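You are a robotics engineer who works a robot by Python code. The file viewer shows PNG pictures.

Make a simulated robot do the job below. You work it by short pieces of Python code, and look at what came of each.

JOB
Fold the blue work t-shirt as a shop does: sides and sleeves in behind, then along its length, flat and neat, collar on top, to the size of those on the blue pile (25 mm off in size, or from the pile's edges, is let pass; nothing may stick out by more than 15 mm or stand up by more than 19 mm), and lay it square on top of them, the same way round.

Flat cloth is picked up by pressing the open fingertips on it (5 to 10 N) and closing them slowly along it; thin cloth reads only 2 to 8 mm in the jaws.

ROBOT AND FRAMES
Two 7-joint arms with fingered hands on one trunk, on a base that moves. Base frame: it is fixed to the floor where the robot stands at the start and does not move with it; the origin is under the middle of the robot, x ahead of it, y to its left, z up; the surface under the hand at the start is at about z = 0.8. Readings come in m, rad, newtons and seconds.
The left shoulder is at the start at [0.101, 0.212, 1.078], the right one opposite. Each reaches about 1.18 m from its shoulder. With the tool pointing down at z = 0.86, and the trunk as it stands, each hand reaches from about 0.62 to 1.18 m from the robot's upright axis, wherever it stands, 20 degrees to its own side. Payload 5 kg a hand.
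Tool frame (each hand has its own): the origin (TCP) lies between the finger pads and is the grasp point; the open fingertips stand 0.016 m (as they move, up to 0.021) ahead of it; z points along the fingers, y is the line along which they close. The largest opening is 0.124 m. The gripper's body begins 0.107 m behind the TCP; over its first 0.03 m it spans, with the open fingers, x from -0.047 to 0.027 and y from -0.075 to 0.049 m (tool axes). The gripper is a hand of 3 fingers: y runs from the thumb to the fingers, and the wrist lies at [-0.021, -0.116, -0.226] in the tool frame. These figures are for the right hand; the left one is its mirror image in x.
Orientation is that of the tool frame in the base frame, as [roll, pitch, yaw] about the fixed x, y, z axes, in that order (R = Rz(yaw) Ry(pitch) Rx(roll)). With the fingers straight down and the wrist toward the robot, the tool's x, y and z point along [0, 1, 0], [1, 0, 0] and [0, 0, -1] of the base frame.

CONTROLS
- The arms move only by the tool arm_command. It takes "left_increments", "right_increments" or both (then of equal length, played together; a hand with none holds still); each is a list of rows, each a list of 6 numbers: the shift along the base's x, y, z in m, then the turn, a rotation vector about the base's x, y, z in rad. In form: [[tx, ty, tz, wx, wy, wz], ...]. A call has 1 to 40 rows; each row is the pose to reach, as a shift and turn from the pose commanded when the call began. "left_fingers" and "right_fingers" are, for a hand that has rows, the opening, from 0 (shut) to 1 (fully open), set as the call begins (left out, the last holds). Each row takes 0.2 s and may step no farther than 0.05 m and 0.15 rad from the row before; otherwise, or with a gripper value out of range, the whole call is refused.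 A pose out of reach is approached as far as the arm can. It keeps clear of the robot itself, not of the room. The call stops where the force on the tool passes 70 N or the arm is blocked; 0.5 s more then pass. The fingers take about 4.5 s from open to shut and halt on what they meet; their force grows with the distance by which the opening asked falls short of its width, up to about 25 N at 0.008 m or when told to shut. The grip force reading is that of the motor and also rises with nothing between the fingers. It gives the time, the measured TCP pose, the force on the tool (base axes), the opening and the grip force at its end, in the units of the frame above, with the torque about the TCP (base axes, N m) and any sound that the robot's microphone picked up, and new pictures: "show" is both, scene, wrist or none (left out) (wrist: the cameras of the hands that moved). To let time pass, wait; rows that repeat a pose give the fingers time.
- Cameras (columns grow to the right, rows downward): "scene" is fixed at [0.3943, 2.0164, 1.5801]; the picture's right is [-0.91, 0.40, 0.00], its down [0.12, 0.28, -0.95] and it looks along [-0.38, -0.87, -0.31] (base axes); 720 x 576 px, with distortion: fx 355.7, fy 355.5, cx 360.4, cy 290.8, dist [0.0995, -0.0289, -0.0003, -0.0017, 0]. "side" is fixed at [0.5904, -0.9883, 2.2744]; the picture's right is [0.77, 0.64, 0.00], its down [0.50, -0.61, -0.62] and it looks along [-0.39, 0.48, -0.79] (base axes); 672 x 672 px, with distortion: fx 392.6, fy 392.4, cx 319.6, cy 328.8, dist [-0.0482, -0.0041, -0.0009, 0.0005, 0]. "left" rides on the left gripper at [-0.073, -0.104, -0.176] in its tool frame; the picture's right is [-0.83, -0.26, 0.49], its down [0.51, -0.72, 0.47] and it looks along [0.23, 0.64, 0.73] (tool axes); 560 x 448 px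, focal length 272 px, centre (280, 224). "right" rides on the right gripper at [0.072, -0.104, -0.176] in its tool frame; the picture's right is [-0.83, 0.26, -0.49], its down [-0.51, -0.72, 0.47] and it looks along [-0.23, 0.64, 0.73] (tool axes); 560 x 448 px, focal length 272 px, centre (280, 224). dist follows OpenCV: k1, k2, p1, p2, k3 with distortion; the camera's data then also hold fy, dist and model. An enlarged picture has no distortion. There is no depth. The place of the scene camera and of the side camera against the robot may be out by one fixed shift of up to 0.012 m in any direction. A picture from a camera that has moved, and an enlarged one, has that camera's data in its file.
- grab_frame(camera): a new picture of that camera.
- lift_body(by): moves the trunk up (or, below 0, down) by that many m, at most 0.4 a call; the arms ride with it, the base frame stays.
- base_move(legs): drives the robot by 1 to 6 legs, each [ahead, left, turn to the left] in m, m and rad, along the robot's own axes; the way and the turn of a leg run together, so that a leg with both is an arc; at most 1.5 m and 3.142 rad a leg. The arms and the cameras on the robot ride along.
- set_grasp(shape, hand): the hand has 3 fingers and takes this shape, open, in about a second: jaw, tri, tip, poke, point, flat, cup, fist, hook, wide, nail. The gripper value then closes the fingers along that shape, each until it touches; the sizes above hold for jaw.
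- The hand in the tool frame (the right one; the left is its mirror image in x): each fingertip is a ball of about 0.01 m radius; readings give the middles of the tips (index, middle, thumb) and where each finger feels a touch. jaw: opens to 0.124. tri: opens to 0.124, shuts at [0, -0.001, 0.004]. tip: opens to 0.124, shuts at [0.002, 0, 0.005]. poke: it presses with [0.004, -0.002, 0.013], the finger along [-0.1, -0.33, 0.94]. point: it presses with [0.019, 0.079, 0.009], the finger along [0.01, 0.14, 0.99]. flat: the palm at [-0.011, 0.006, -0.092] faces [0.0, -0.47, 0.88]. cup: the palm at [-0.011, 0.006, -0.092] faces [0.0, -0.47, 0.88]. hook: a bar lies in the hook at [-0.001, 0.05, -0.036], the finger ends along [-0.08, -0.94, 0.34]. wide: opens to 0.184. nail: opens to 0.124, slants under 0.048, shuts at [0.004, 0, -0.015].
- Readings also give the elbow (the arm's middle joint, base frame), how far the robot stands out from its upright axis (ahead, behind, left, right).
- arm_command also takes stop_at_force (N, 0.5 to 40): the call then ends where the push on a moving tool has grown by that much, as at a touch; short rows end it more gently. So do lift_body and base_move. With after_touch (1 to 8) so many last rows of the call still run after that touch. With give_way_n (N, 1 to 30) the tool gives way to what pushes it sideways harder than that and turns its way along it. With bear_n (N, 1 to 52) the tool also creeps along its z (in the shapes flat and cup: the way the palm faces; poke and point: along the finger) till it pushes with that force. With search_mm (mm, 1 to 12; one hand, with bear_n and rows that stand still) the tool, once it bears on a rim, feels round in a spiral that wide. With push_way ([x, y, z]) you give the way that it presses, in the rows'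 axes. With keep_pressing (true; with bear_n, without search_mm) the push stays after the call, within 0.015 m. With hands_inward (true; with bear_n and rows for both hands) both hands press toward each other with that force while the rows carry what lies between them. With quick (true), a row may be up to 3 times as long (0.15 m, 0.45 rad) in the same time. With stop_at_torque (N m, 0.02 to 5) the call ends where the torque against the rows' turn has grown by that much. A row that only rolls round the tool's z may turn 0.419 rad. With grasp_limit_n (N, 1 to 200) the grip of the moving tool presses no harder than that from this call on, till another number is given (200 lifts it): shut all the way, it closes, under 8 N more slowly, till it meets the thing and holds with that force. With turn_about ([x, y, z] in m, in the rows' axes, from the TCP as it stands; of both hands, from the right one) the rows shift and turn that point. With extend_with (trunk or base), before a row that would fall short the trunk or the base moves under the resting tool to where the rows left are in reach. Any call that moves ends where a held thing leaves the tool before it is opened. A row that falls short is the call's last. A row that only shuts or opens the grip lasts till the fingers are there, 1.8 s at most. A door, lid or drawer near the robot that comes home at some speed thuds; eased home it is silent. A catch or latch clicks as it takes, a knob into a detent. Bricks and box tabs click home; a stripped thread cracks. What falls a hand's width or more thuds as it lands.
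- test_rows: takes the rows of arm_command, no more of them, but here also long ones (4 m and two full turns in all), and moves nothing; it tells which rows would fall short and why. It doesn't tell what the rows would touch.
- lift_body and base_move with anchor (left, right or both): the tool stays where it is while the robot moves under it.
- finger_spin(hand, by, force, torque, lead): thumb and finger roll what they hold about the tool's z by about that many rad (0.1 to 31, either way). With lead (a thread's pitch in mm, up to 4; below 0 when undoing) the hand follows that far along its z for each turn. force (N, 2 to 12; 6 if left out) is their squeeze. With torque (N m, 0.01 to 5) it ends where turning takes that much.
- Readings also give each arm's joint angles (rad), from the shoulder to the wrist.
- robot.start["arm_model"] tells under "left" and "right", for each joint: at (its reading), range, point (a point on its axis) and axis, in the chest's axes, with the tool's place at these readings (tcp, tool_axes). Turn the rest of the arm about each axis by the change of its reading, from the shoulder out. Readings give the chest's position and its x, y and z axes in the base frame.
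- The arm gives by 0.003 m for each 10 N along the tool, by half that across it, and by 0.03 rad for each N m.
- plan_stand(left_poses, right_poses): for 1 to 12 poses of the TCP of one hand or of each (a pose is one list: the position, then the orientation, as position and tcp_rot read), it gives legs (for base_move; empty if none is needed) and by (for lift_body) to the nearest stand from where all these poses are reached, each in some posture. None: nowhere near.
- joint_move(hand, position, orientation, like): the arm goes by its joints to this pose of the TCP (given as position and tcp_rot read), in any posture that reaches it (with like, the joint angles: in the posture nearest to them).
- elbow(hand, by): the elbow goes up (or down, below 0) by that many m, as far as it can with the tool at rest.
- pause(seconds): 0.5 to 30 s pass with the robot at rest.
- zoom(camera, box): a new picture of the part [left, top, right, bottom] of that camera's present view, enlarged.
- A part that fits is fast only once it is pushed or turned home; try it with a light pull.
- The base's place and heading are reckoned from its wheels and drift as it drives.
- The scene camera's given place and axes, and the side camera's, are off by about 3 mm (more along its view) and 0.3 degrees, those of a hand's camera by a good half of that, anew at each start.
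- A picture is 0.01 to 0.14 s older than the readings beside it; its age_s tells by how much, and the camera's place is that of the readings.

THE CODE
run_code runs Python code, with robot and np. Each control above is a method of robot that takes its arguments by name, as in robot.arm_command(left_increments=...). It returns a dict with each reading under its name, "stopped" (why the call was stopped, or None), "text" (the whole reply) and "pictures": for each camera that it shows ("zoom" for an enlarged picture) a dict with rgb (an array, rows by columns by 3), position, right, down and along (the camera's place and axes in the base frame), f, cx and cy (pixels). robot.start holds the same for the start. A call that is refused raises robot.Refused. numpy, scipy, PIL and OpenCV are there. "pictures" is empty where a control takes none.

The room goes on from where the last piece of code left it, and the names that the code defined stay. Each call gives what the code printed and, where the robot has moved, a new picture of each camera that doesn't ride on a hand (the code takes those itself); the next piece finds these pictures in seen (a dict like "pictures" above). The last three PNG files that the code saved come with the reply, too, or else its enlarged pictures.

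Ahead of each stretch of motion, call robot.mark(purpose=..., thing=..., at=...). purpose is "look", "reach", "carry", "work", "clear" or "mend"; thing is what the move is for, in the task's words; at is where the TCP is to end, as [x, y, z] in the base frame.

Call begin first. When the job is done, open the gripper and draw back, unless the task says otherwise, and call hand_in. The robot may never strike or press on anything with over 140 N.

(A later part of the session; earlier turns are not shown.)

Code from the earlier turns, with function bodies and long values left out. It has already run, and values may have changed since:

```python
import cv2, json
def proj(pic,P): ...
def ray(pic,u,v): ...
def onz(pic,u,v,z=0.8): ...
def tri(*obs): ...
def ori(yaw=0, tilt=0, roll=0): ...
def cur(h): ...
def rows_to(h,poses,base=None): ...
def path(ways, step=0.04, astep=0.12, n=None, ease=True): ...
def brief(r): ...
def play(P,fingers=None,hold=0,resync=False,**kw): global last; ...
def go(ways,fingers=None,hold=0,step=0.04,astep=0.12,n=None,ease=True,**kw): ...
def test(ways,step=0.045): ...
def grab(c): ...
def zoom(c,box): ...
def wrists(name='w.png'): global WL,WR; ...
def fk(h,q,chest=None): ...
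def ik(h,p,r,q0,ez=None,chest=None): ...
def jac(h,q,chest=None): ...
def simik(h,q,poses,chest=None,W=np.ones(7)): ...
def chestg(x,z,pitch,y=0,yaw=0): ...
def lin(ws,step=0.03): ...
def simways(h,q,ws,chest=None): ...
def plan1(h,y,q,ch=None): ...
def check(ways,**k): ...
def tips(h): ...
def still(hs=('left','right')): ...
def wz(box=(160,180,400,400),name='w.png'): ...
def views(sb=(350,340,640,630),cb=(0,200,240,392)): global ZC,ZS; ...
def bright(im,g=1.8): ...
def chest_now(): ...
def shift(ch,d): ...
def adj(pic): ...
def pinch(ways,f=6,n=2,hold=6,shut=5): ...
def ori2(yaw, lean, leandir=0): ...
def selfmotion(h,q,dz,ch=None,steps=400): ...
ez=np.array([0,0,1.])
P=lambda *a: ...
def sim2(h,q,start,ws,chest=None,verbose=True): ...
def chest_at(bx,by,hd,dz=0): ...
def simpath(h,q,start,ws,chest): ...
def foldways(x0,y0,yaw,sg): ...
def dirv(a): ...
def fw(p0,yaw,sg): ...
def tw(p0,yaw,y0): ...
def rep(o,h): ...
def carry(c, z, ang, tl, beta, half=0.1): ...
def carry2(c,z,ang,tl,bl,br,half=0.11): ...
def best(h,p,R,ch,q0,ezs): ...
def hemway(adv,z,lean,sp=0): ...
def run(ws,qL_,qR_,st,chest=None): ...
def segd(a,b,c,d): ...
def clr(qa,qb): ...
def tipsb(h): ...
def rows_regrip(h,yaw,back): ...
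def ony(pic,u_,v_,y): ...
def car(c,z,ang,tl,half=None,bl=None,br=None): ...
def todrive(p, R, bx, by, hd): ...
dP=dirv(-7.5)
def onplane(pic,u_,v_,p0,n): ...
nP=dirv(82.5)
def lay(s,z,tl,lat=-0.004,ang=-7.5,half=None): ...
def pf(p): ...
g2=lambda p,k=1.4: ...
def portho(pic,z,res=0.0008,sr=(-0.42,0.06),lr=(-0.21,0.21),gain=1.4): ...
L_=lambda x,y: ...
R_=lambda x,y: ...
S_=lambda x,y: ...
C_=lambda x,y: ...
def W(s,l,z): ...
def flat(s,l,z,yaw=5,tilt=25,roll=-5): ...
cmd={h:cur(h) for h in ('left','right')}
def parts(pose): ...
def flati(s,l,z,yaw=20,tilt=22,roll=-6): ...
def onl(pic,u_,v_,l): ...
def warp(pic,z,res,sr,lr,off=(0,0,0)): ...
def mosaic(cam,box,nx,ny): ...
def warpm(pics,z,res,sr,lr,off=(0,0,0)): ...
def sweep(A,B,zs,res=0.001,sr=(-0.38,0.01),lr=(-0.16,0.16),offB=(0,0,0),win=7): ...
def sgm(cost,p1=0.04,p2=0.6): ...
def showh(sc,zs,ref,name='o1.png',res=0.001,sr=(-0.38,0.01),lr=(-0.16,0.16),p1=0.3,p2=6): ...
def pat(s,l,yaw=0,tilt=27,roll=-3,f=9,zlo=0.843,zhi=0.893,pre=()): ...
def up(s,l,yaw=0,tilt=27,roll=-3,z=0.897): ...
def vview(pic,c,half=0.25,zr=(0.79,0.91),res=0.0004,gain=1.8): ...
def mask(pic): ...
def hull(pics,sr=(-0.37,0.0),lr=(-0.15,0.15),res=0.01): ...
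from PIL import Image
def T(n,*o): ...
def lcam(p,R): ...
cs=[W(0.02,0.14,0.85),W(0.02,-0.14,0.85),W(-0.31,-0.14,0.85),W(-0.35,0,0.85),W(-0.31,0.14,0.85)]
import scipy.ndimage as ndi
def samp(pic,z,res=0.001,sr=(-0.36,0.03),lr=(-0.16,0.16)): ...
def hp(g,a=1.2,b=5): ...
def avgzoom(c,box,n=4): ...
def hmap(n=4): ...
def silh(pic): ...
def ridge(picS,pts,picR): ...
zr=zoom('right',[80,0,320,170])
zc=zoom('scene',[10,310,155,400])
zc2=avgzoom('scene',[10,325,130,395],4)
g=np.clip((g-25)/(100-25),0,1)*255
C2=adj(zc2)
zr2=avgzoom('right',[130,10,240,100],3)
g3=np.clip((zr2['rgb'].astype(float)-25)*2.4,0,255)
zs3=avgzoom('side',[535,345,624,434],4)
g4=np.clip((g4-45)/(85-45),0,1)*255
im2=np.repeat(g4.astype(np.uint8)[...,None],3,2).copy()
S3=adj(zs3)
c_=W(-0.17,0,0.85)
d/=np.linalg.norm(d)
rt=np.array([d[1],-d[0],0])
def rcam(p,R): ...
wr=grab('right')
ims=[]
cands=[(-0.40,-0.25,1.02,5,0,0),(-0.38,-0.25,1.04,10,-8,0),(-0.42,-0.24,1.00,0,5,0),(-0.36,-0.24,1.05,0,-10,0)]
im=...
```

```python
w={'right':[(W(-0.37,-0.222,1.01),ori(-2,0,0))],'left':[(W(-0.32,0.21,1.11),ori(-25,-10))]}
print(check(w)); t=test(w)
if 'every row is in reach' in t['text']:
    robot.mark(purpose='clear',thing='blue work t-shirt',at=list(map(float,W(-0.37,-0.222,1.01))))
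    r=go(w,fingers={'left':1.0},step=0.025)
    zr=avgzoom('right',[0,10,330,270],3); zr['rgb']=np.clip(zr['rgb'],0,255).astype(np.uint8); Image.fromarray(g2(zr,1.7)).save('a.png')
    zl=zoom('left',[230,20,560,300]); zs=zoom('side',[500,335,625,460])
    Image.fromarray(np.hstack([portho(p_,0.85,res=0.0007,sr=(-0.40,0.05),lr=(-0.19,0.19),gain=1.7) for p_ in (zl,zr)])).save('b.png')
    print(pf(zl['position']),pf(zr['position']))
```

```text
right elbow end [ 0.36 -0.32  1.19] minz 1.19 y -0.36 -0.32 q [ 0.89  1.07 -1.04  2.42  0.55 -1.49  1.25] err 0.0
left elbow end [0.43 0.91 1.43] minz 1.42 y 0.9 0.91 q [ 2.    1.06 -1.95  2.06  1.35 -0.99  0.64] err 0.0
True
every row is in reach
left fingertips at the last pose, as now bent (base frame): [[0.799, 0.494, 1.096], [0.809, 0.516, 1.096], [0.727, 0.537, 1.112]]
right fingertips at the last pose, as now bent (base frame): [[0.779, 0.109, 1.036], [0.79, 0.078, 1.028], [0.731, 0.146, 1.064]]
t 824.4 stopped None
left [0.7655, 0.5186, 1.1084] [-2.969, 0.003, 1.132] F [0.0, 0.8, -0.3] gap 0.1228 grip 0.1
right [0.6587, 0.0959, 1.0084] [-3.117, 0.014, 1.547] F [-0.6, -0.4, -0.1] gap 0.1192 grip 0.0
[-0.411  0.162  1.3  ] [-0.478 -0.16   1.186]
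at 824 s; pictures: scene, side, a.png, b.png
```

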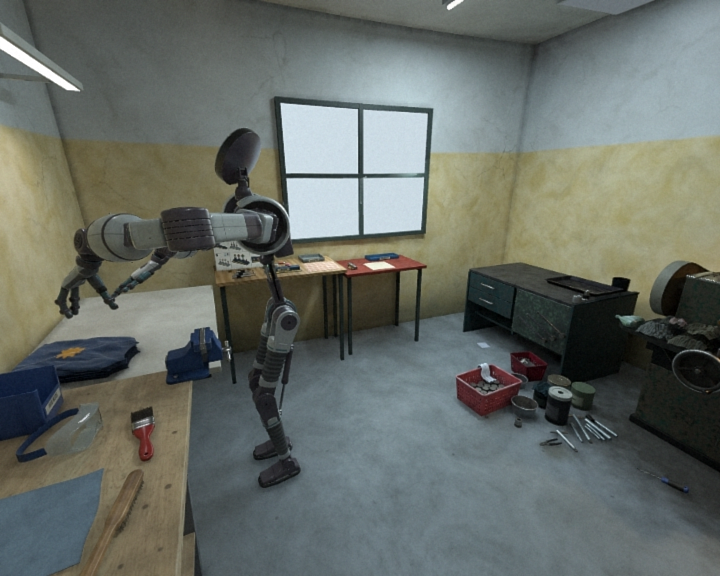

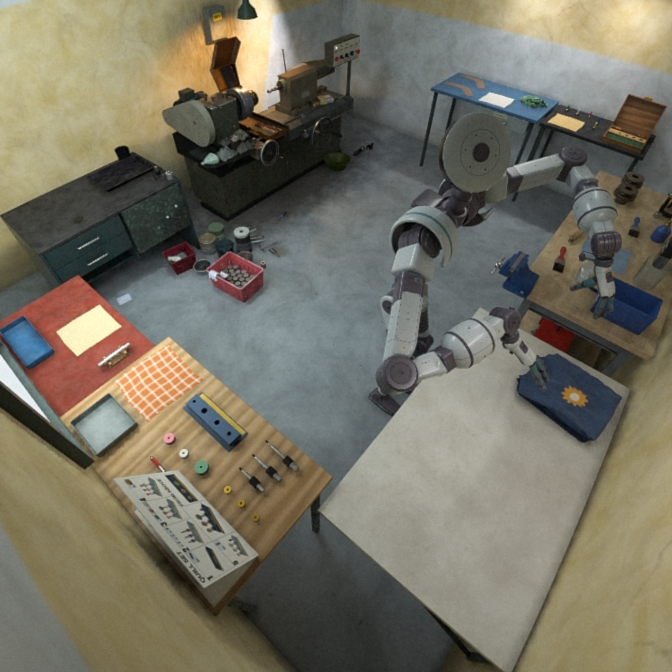

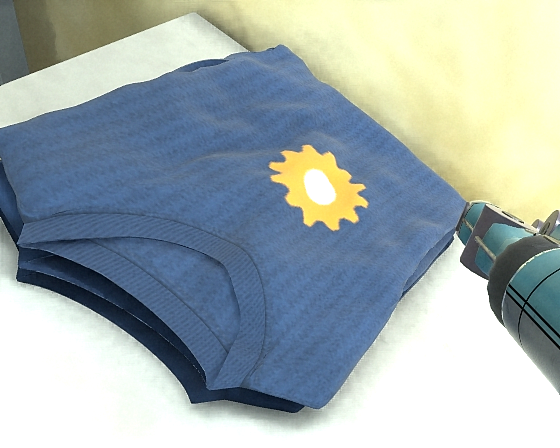

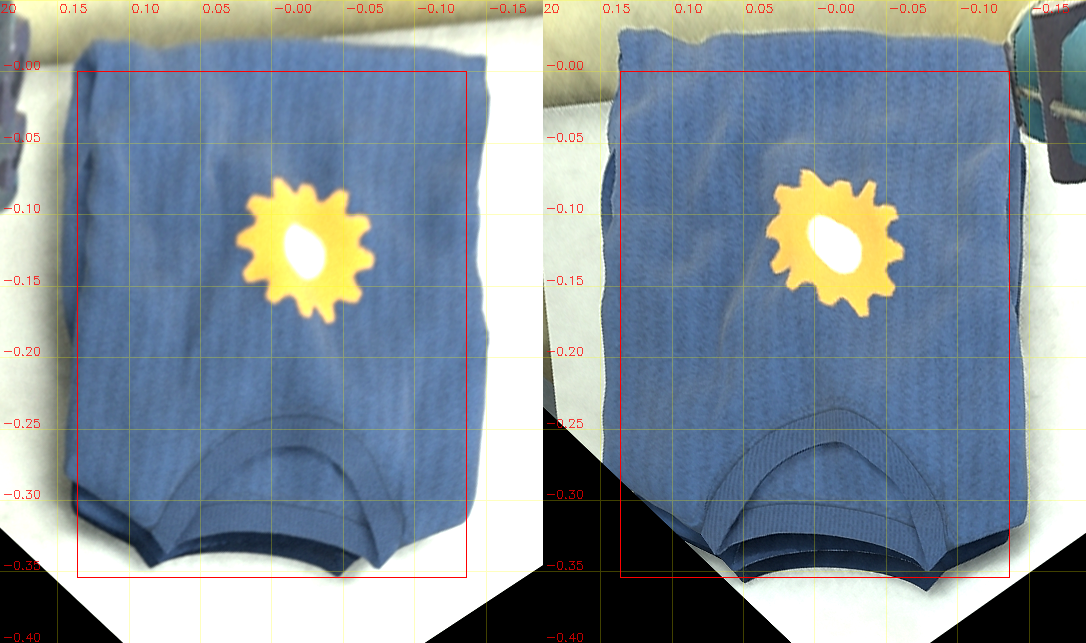

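```python
zq=avgzoom('right',[120,170,240,270],4); Image.fromarray(np.clip(zq['rgb']*1.9,0,255).astype(np.uint8)).save('a.png')
zq2=avgzoom('right',[200,100,300,200],4); Image.fromarray(np.clip(zq2['rgb']*1.9,0,255).astype(np.uint8)).save('b.png')
zq3=avgzoom('left',[410,80,540,230],4); Image.fromarray(np.clip(zq3['rgb']*1.9,0,255).astype(np.uint8)).save('c.png')
```

```text
at 824 s; pictures: a.png, b.png, c.png
```

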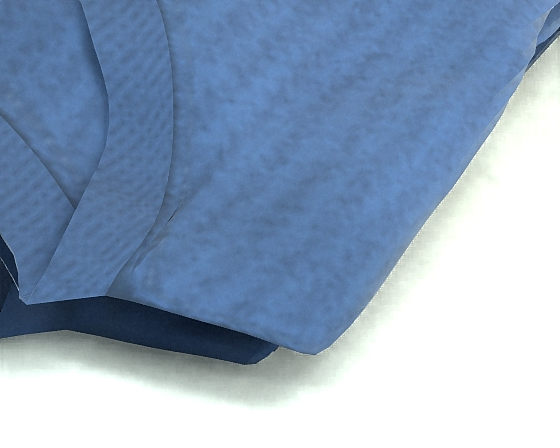

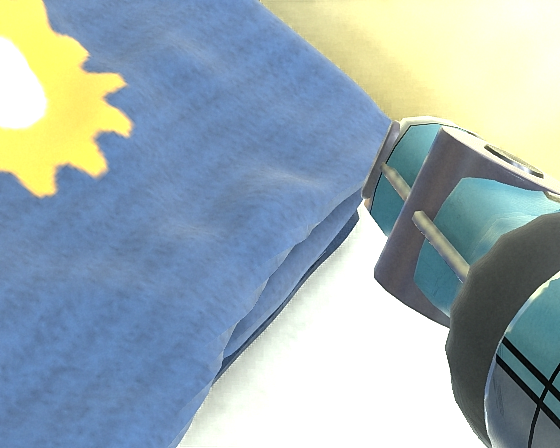

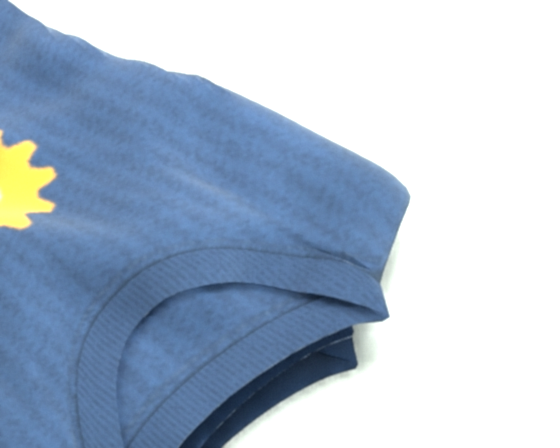

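```python
w={'right':[flati(-0.275,-0.098,0.90,0,12,0),flati(-0.275,-0.098,0.872,0,12,0)]}
print(check(w)); t=test({'right':w['right']+[flati(-0.275,-0.088,0.84,0,12,0)]}); parts(flati(-0.275,-0.098,0.845,0,12,0))
zs_b=zoom('side',[505,340,585,420]); zl_b=zoom('left',[230,20,560,300]); zc_b=zoom('scene',[10,310,155,400])
if 'every row is in reach' in t['text']:
    robot.mark(purpose='work',thing='blue work t-shirt',at=list(map(float,flati(-0.275,-0.089,0.846,0,12,0)[0])))
    r=go(w,step=0.03)
    r=go({'right':[flati(-0.275,-0.098,0.838,0,12,0)]},step=0.004,stop_at_force=2.5,ease=False)
    print([pf(x) for x in tipsb('right')])
    Image.fromarray(g2(zoom('side',[505,340,585,420]),1.7)).save('a.png')
    Image.fromarray(g2(zoom('left',[400,80,540,230]),1.7)).save('b.png')
    Image.fromarray(g2(zoom('scene',[70,310,170,390]),1.7)).save('c.png')
```

```text
right elbow end [ 0.35 -0.24  1.07] minz 1.07 y -0.32 -0.24 q [ 0.66  0.82 -1.3   2.18 -0.16 -1.32  1.42] err 0.0
True
every row is in reach
right fingertips at the last pose, as now bent (base frame): [[0.772, 0.218, 0.836], [0.782, 0.187, 0.825], [0.717, 0.253, 0.852]]
   mid [0.784 0.177 0.84 ] [-0.258 -0.127  0.84 ]
   idx [0.771 0.208 0.845] [-0.275 -0.098  0.845]
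   thumb [0.716 0.243 0.862] [-0.334 -0.07   0.862]
   knuckle [0.679 0.192 0.894] [-0.363 -0.126  0.894]
   heel [0.571 0.192 0.899] [-0.471 -0.14   0.899]
   cam [0.522 0.264 0.941] [-0.529 -0.075  0.941]
   wrist [0.5   0.171 0.987] [-0.538 -0.17   0.987]
t 827.1 stopped None
left [0.7657, 0.5187, 1.1083] [-2.967, 0.003, 1.134] F [-0.1, 0.8, -0.2] gap 0.1228 grip 0.1
right [0.6595, 0.19, 0.8145] [2.955, 0.014, 1.57] F [-1.0, -0.8, 0.6] gap 0.1192 grip 0.0
t 828.5 stopped stopped in row 4 (right hand): the force on the tool changed by as much as was asked; the commanded pose now lies on the row's line, as far along as the tool got
left [0.7658, 0.5186, 1.1081] [-2.967, 0.003, 1.132] F [-0.1, 0.7, -0.1] gap 0.1228 grip 0.1
right [0.6591, 0.1905, 0.8073] [2.953, 0.014, 1.57] F [-0.5, -0.5, 0.1] gap 0.1192 grip 0.0
[array([-0.275, -0.099,  0.86 ]), array([-0.26 , -0.128,  0.857]), array([-0.333, -0.071,  0.877])]
at 829 s; pictures: scene, side, a.png, b.png, c.png
```

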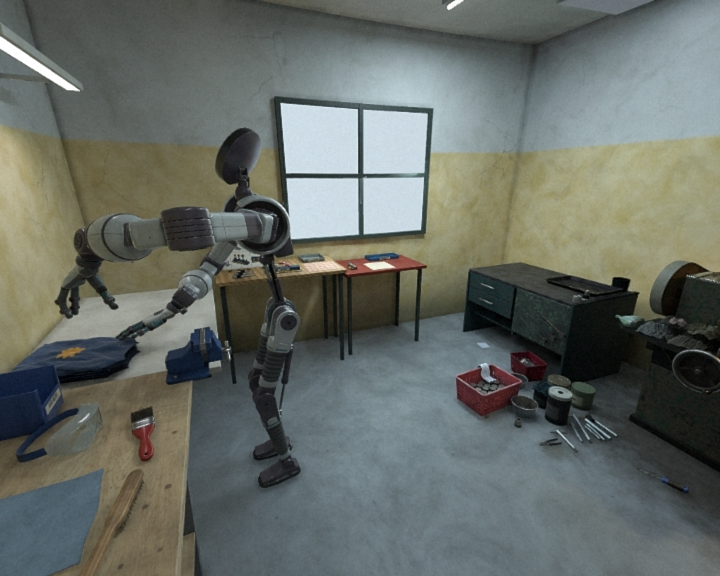

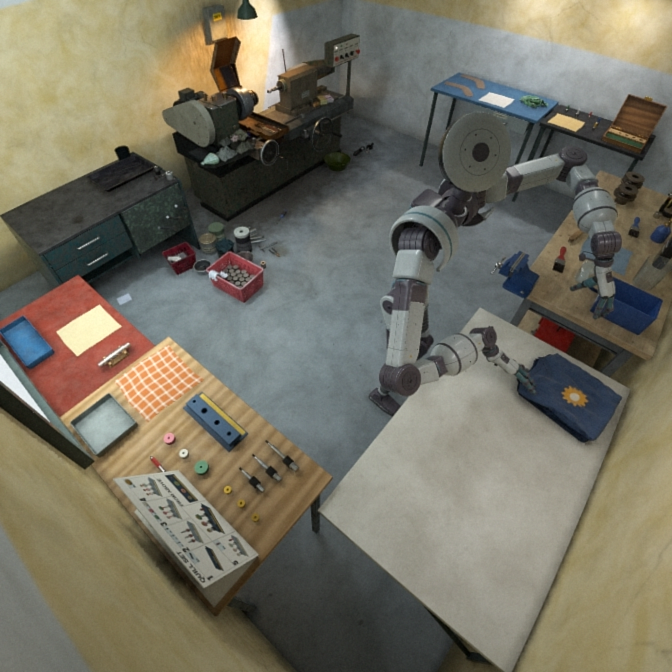

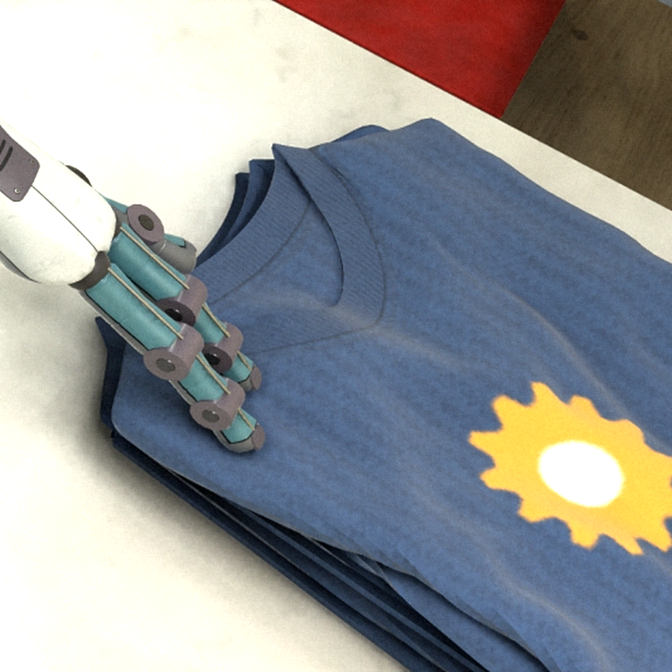

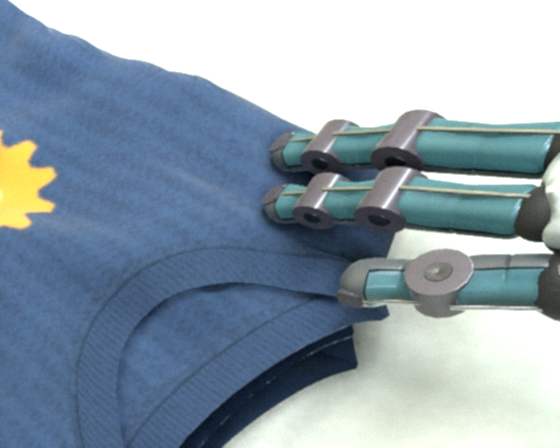

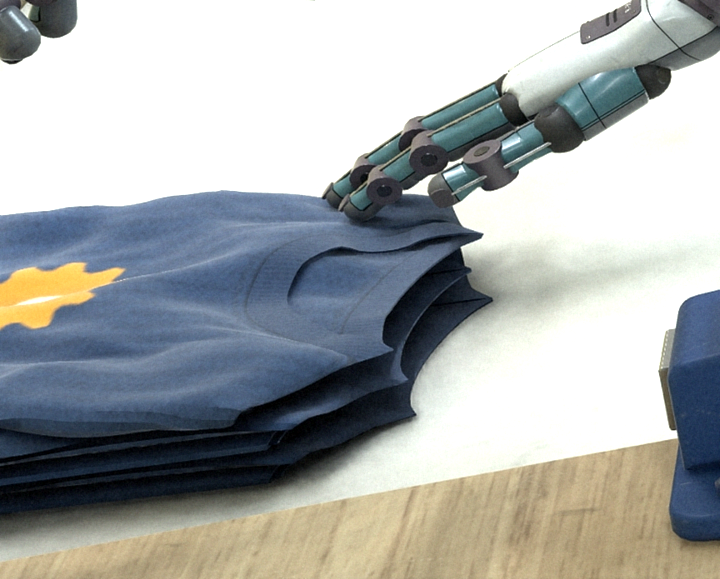

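```python
p,R=cmd['right']
r=go({'right':[(p-ez*0.014,R)]},step=0.004,stop_at_force=4,ease=False)
print([pf(x) for x in tipsb('right')])
p,R=cmd['right']
r=go({'right':[(p+nP*0.009+dP*0.002,R)]},n=4,ease=False)
print([pf(x) for x in tipsb('right')])
zs_a=zoom('side',[505,340,585,420])
Image.fromarray(np.hstack([g2(zs_b,1.7),g2(zs_a,1.7)])).save('a.png')
zc_a=zoom('scene',[10,310,155,400]); Image.fromarray(np.vstack([g2(zc_b,1.7)[150:480],g2(zc_a,1.7)[150:480]])).save('b.png')
```

```text
t 830.5 stopped stopped in row 4 (right hand): the force on the tool changed by as much as was asked; the commanded pose now lies on the row's line, as far along as the tool got
left [0.7653, 0.5187, 1.1085] [-2.969, 0.003, 1.134] F [-0.2, 0.7, -0.2] gap 0.1228 grip 0.1
right [0.6599, 0.1912, 0.7992] [2.939, 0.014, 1.572] F [-1.6, -0.4, 3.5] gap 0.0 grip 0.1
[array([-0.276, -0.098,  0.852]), array([-0.258, -0.127,  0.851]), array([-0.334, -0.07 ,  0.869])]
t 831.9 stopped None
left [0.7654, 0.5186, 1.1083] [-2.967, 0.003, 1.132] F [-0.3, 0.7, 0.0] gap 0.1228 grip 0.0
right [0.6629, 0.1977, 0.7993] [2.941, 0.014, 1.566] F [-0.4, -2.7, 3.9] gap 0.0 grip 0.1
[array([-0.273, -0.091,  0.853]), array([-0.256, -0.122,  0.85 ]), array([-0.331, -0.064,  0.869])]
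at 833 s; pictures: scene, side, a.png, b.png
```

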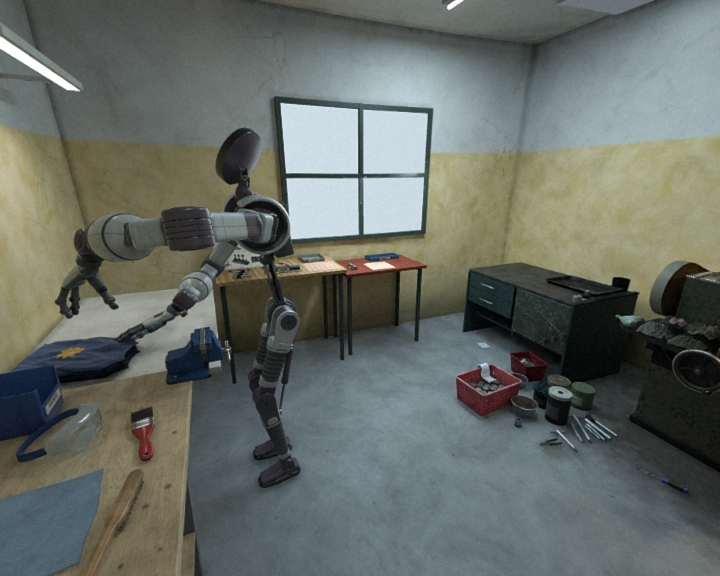

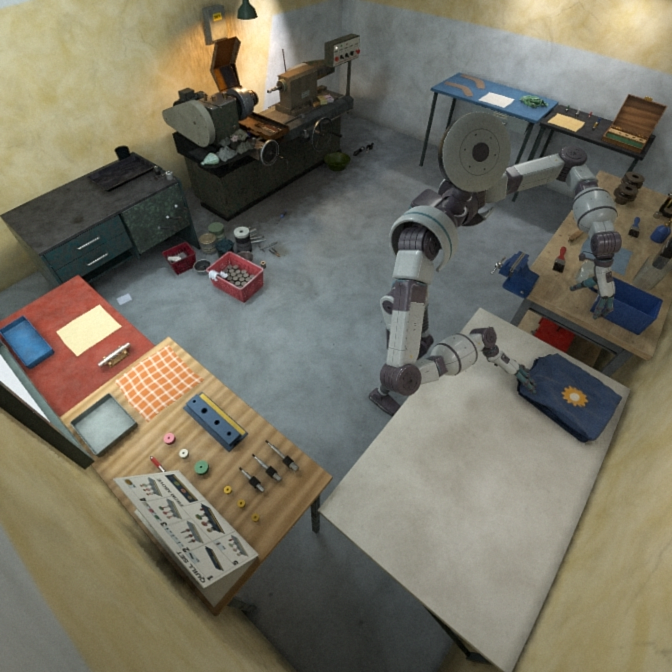

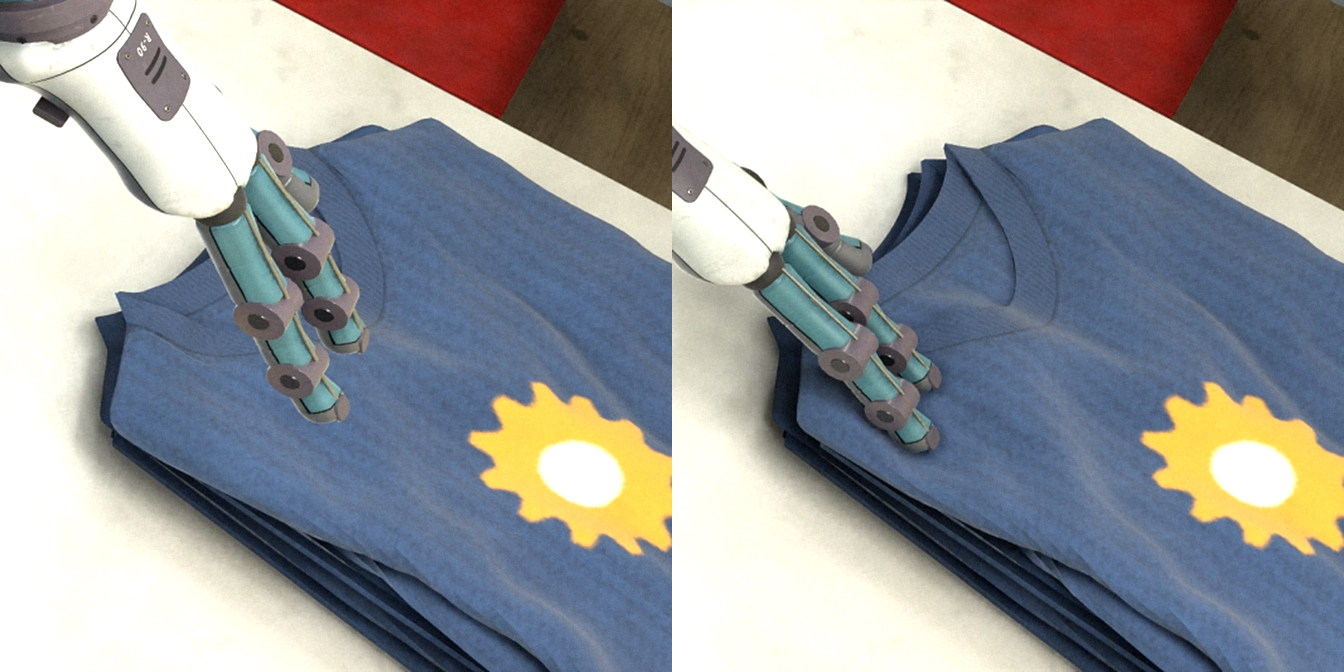

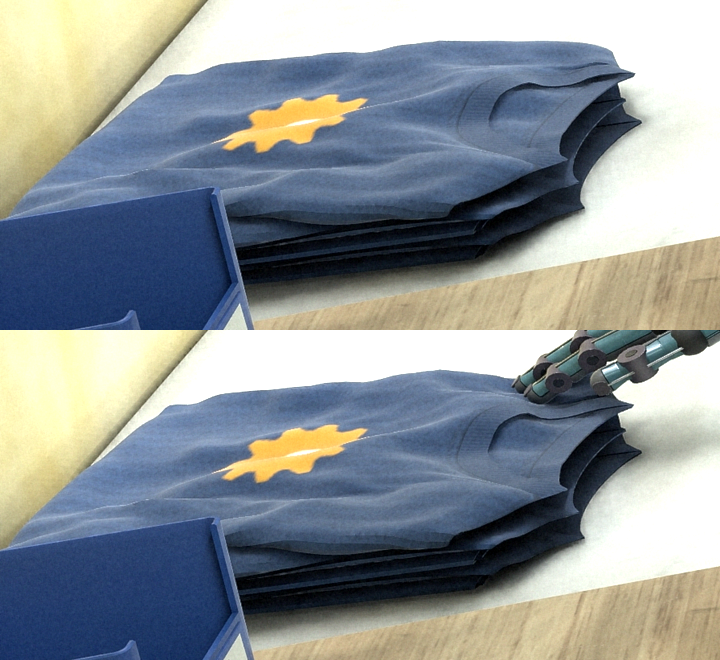

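```python
p,R=cmd['right']
r=go({'right':[(p+nP*0.003+ez*0.0005,R)]},n=2,ease=False)
p,R=cmd['right']
robot.mark(purpose='clear',thing='blue work t-shirt',at=list(map(float,W(-0.37,-0.222,1.01))))
r=go({'right':[(p+ez*0.012+nP*0.001,R),(p+ez*0.05,ori(0,10,0)),(W(-0.37,-0.222,1.01),ori(-2,0,0))]},step=0.025)
zr_b=zr
zr=avgzoom('right',[0,10,330,270],3); zr['rgb']=np.clip(zr['rgb'],0,255).astype(np.uint8); Image.fromarray(g2(zr,1.7)).save('a.png')
Image.fromarray(np.hstack([portho(p_,0.85,res=0.0007,sr=(-0.40,0.05),lr=(-0.19,0.19),gain=1.7) for p_ in (zr_b,zr)])).save('b.png')
zc_a=zoom('scene',[10,310,155,400]); Image.fromarray(np.vstack([g2(zc_b,1.7)[150:480],g2(zc_a,1.7)[150:480]])).save('c.png')
```

```text
t 833.4 stopped None
left [0.7652, 0.5185, 1.1086] [-2.969, 0.003, 1.134] F [-0.1, 0.7, -0.1] gap 0.1228 grip 0.1
right [0.6635, 0.2018, 0.7997] [2.938, 0.014, 1.565] F [-0.7, -2.9, 4.7] gap 0.0 grip 0.1
t 836.7 stopped None
left [0.7655, 0.5187, 1.1083] [-2.967, 0.003, 1.134] F [0.1, 0.6, -0.2] gap 0.1228 grip 0.0
right [0.6593, 0.0963, 1.0089] [-3.129, 0.0, 1.54] F [-0.6, -0.2, 0.0] gap 0.0 grip 0.1
at 837 s; pictures: scene, side, a.png, b.png, c.png
```

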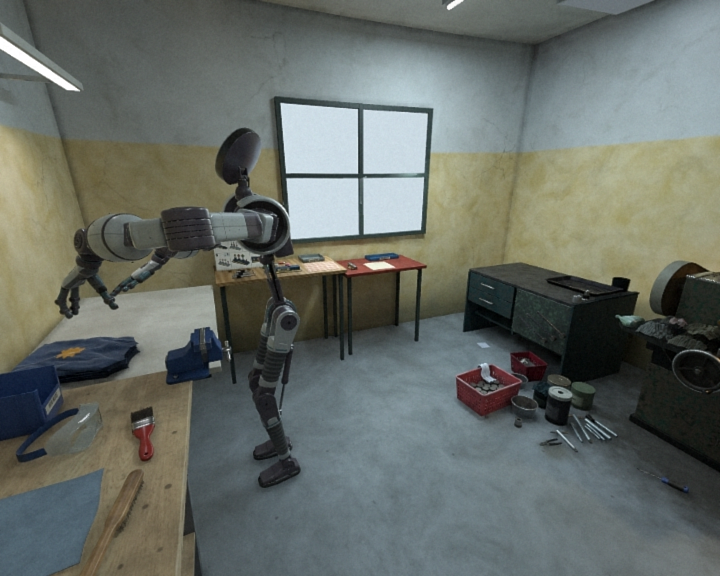

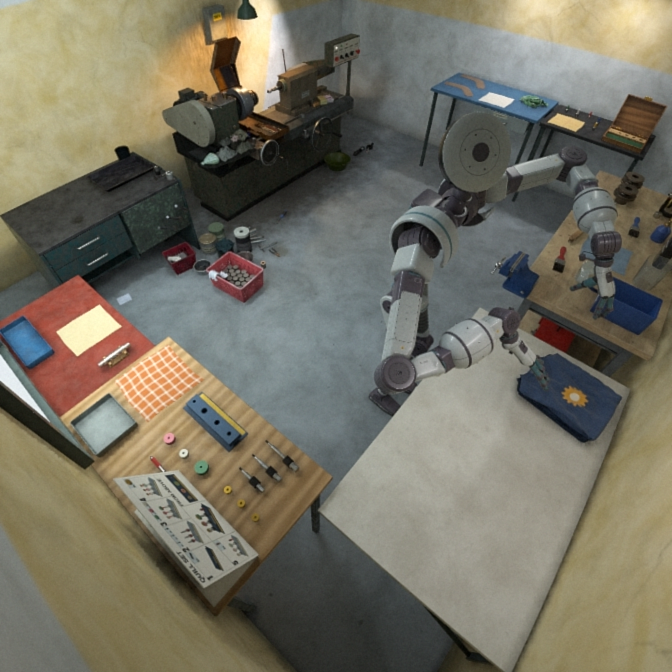

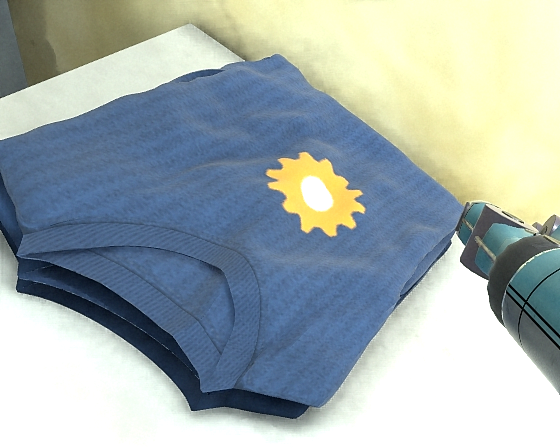

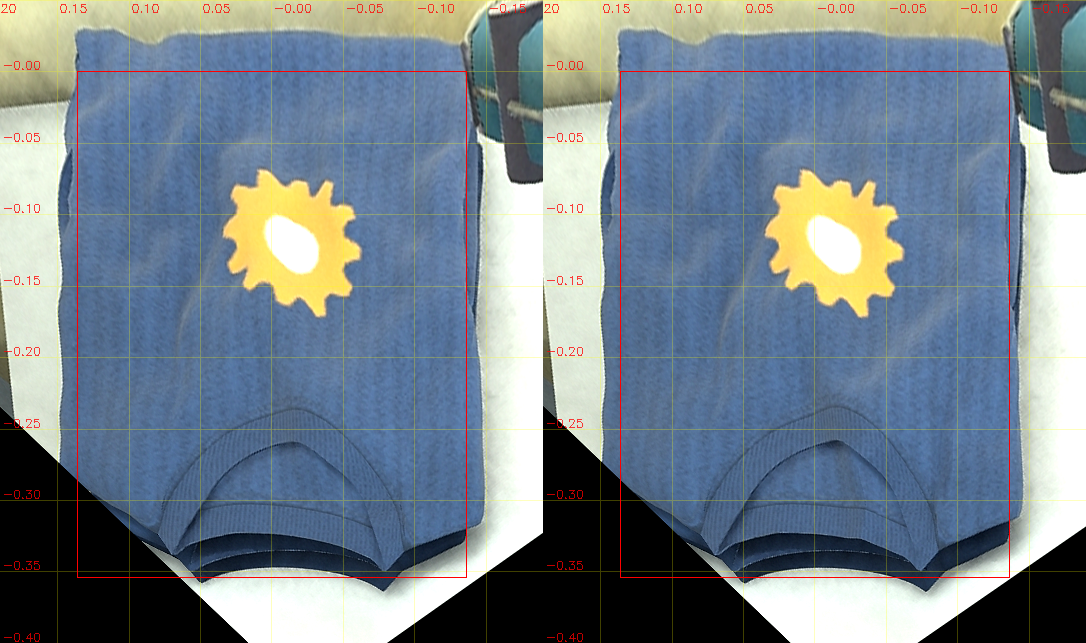

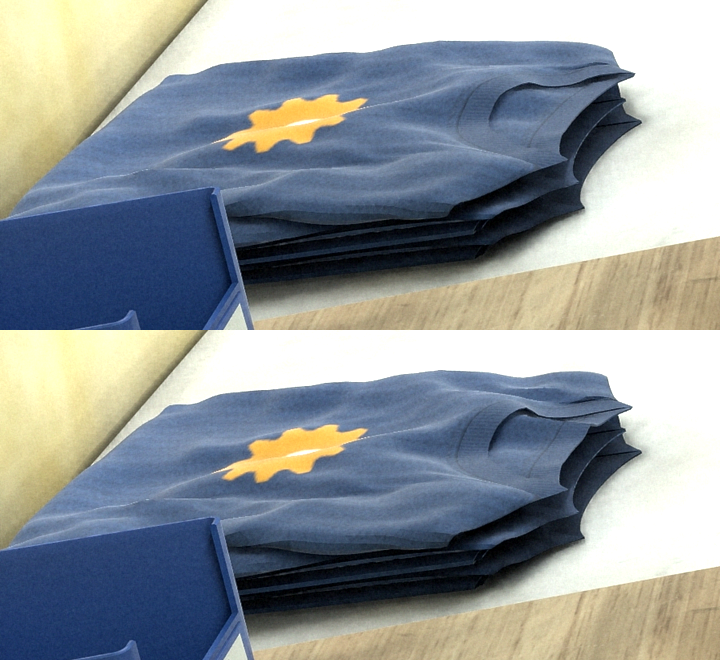

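```python
zc2=avgzoom('scene',[55,320,145,392],4); g=zc2['rgb'].astype(float).mean(2); g=np.clip((g-25)/(100-25),0,1)*255; Image.fromarray(g.astype(np.uint8)).save('a.png')
zl=avgzoom('left',[340,70,540,250],4); g=zl['rgb'].astype(float).mean(2); g=np.clip((g-45)/(100-45),0,1)*255; Image.fromarray(g.astype(np.uint8)).save('b.png')
g=zr['rgb'].astype(float).mean(2); g=np.clip((g-35)/(85-35),0,1)*255; Image.fromarray(g.astype(np.uint8)).save('c.png')
```

```text
at 837 s; pictures: a.png, b.png, c.png
```

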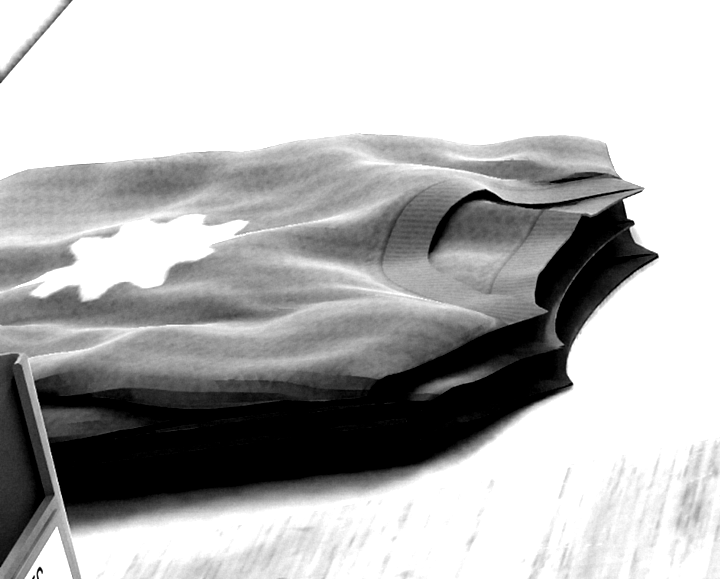

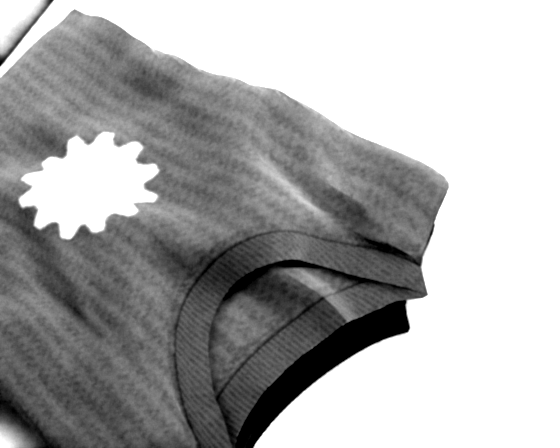

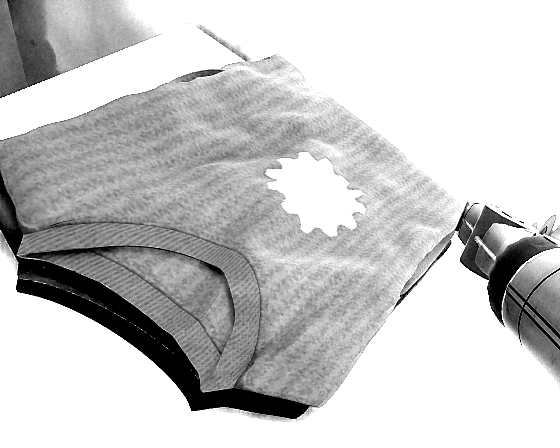

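```python
C2=adj(zc2)
T('front band peak',(C2,485,190),(zl,298,260),(zr,222,269))
T('band outer',(C2,450,180),(zl,283,232))
T('back band',(C2,585,214),(zl,348,322),(zr,168,322))
T('R collar tip',(C2,643,189),(zl,427,294),(zr,203,391))
T('R shoulder',(C2,606,146),(zl,448,184),(zr,317,406))
T('ridge',(C2,390,163),(zl,275,172))
T('ridge2',(C2,470,172),(zl,315,208))
T('edge peak',(C2,365,134),(zl,277,90))
T('print tooth',(C2,247,222),(zl,157,199),(zr,304,230))
```

```text
front band peak [-0.284 -0.033  0.875] [0.0081 0.007  0.0095]
band outer [-0.264 -0.055  0.865] [0.0014 0.0014]
back band [-0.328 -0.028  0.853] [0.0063 0.0032 0.0065]
R collar tip [-0.346 -0.073  0.841] [0.0021 0.0013 0.0017]
R shoulder [-0.31  -0.141  0.841] [0.0029 0.0001 0.0029]
ridge [-0.229 -0.087  0.865] [0.0045 0.0045]
ridge2 [-0.265 -0.082  0.858] [0.0018 0.0018]
edge peak [-0.193 -0.141  0.864] [0.0014 0.0014]
print tooth [-0.177 -0.037  0.859] [0.0055 0.0042 0.0014]
at 837 s; pictures: none, as the robot has not moved
```

```python
zrb=avgzoom('right',[80,125,180,235],4); zlb=avgzoom('left',[405,140,505,220],4)
Image.fromarray(np.clip(zrb['rgb']*2.3,0,255).astype(np.uint8)).save('a.png'); Image.fromarray(np.clip(zlb['rgb']*2.3,0,255).astype(np.uint8)).save('b.png')
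rows=[]
for z in (0.855,0.862,0.869):
    rows.append(np.hstack([portho(p_,z,res=0.0004,sr=(-0.33,-0.22),lr=(-0.10,0.03),gain=2.2) for p_ in (zrb,zlb,C2)]))
Image.fromarray(np.vstack(rows)).save('c.png')
```

```text
at 837 s; pictures: a.png, b.png, c.png
```

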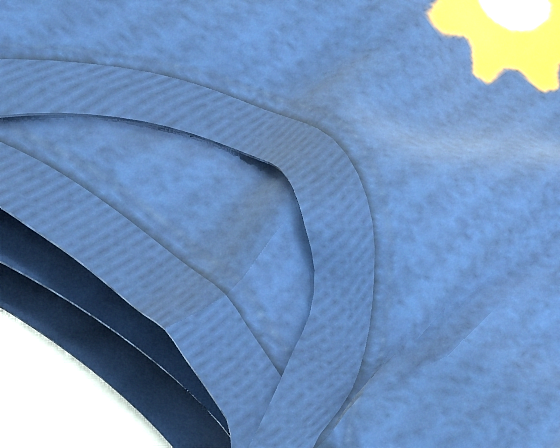

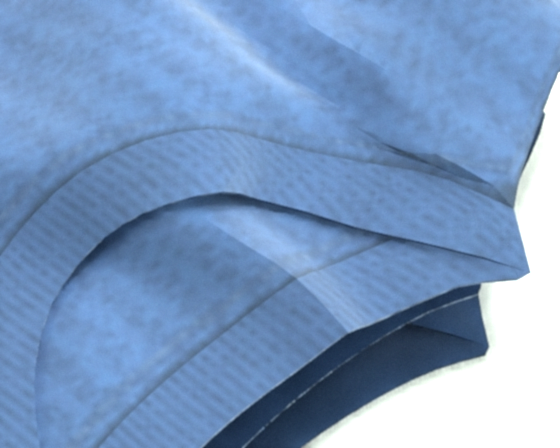

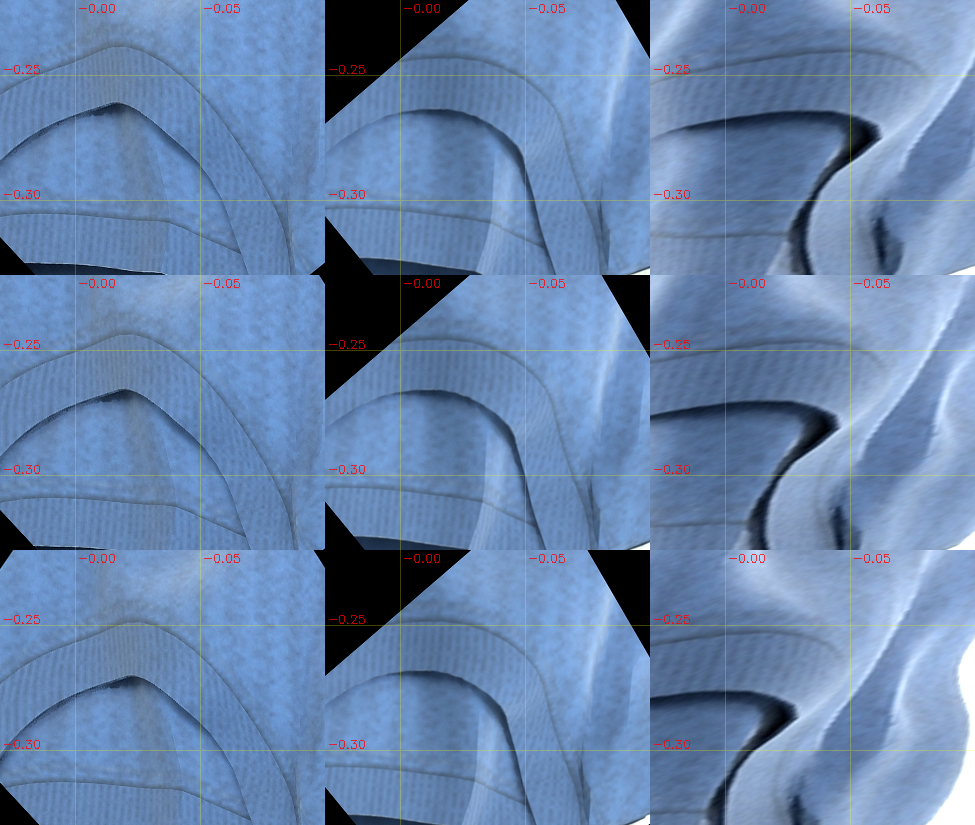

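```python
out=[]
for c in ('side','scene'):
    a=robot.start['pictures'][c]['rgb'].astype(float); b=grab(c)['rgb'].astype(float)
    b2=b*a.mean((0,1))/b.mean((0,1)); d=ndi.gaussian_filter(np.abs(a-b2).max(2),0.8)
    im=b.copy(); im[d>28]=(255,0,0); out.append(cv2.resize(im.astype(np.uint8),(int(im.shape[1]*640/im.shape[0]),640)))
Image.fromarray(np.hstack(out)).save('a.png')
Image.fromarray(g2(zoom('left',[230,20,560,300]),1.6)).save('b.png')
print([pf(x) for x in tipsb('right')],[pf(x) for x in tipsb('left')])
```

```text
[array([-0.254, -0.195,  1.037]), array([-0.239, -0.225,  1.03 ]), array([-0.306, -0.166,  1.066])] [array([-0.258,  0.18 ,  1.092]), array([-0.25 ,  0.204,  1.091]), array([-0.39 ,  0.231,  1.12 ])]
at 837 s; pictures: a.png, b.png
```

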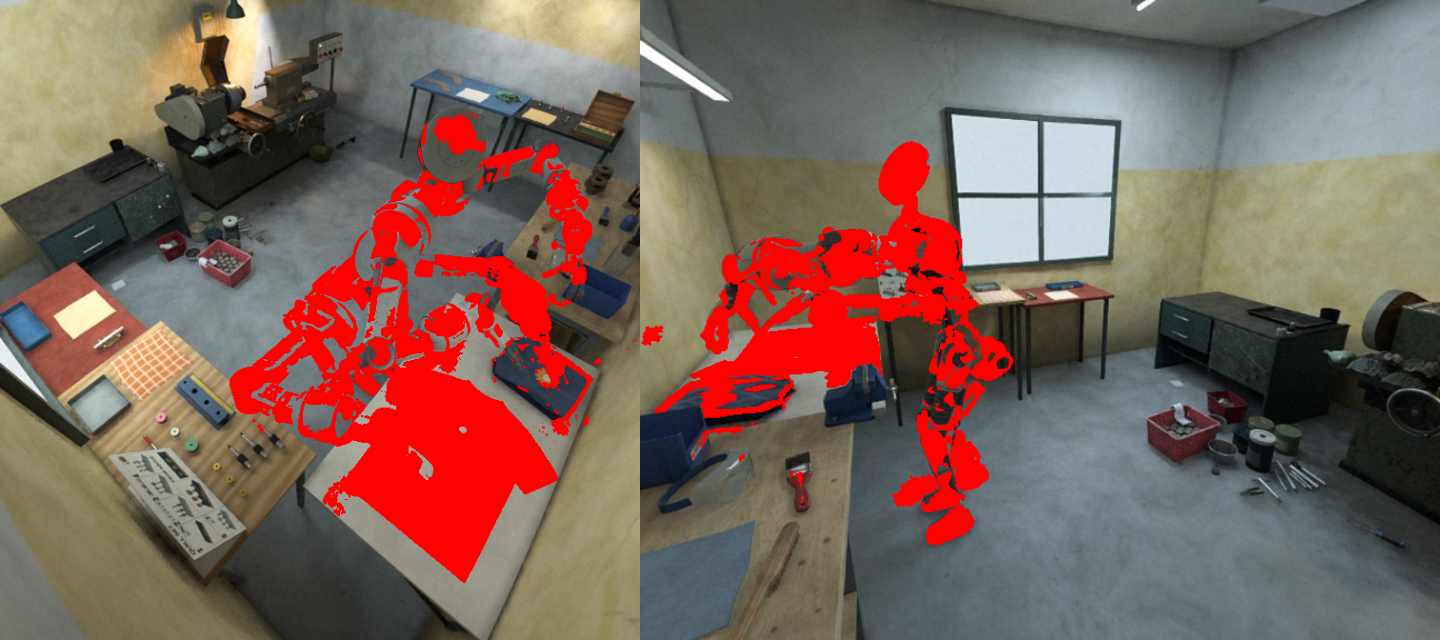

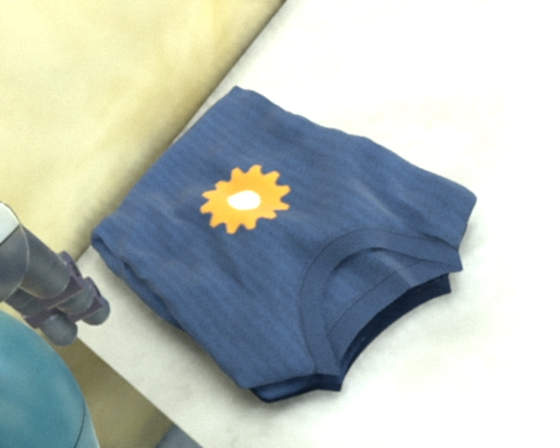

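Request:
hand_in()

```text
Handed in.
```

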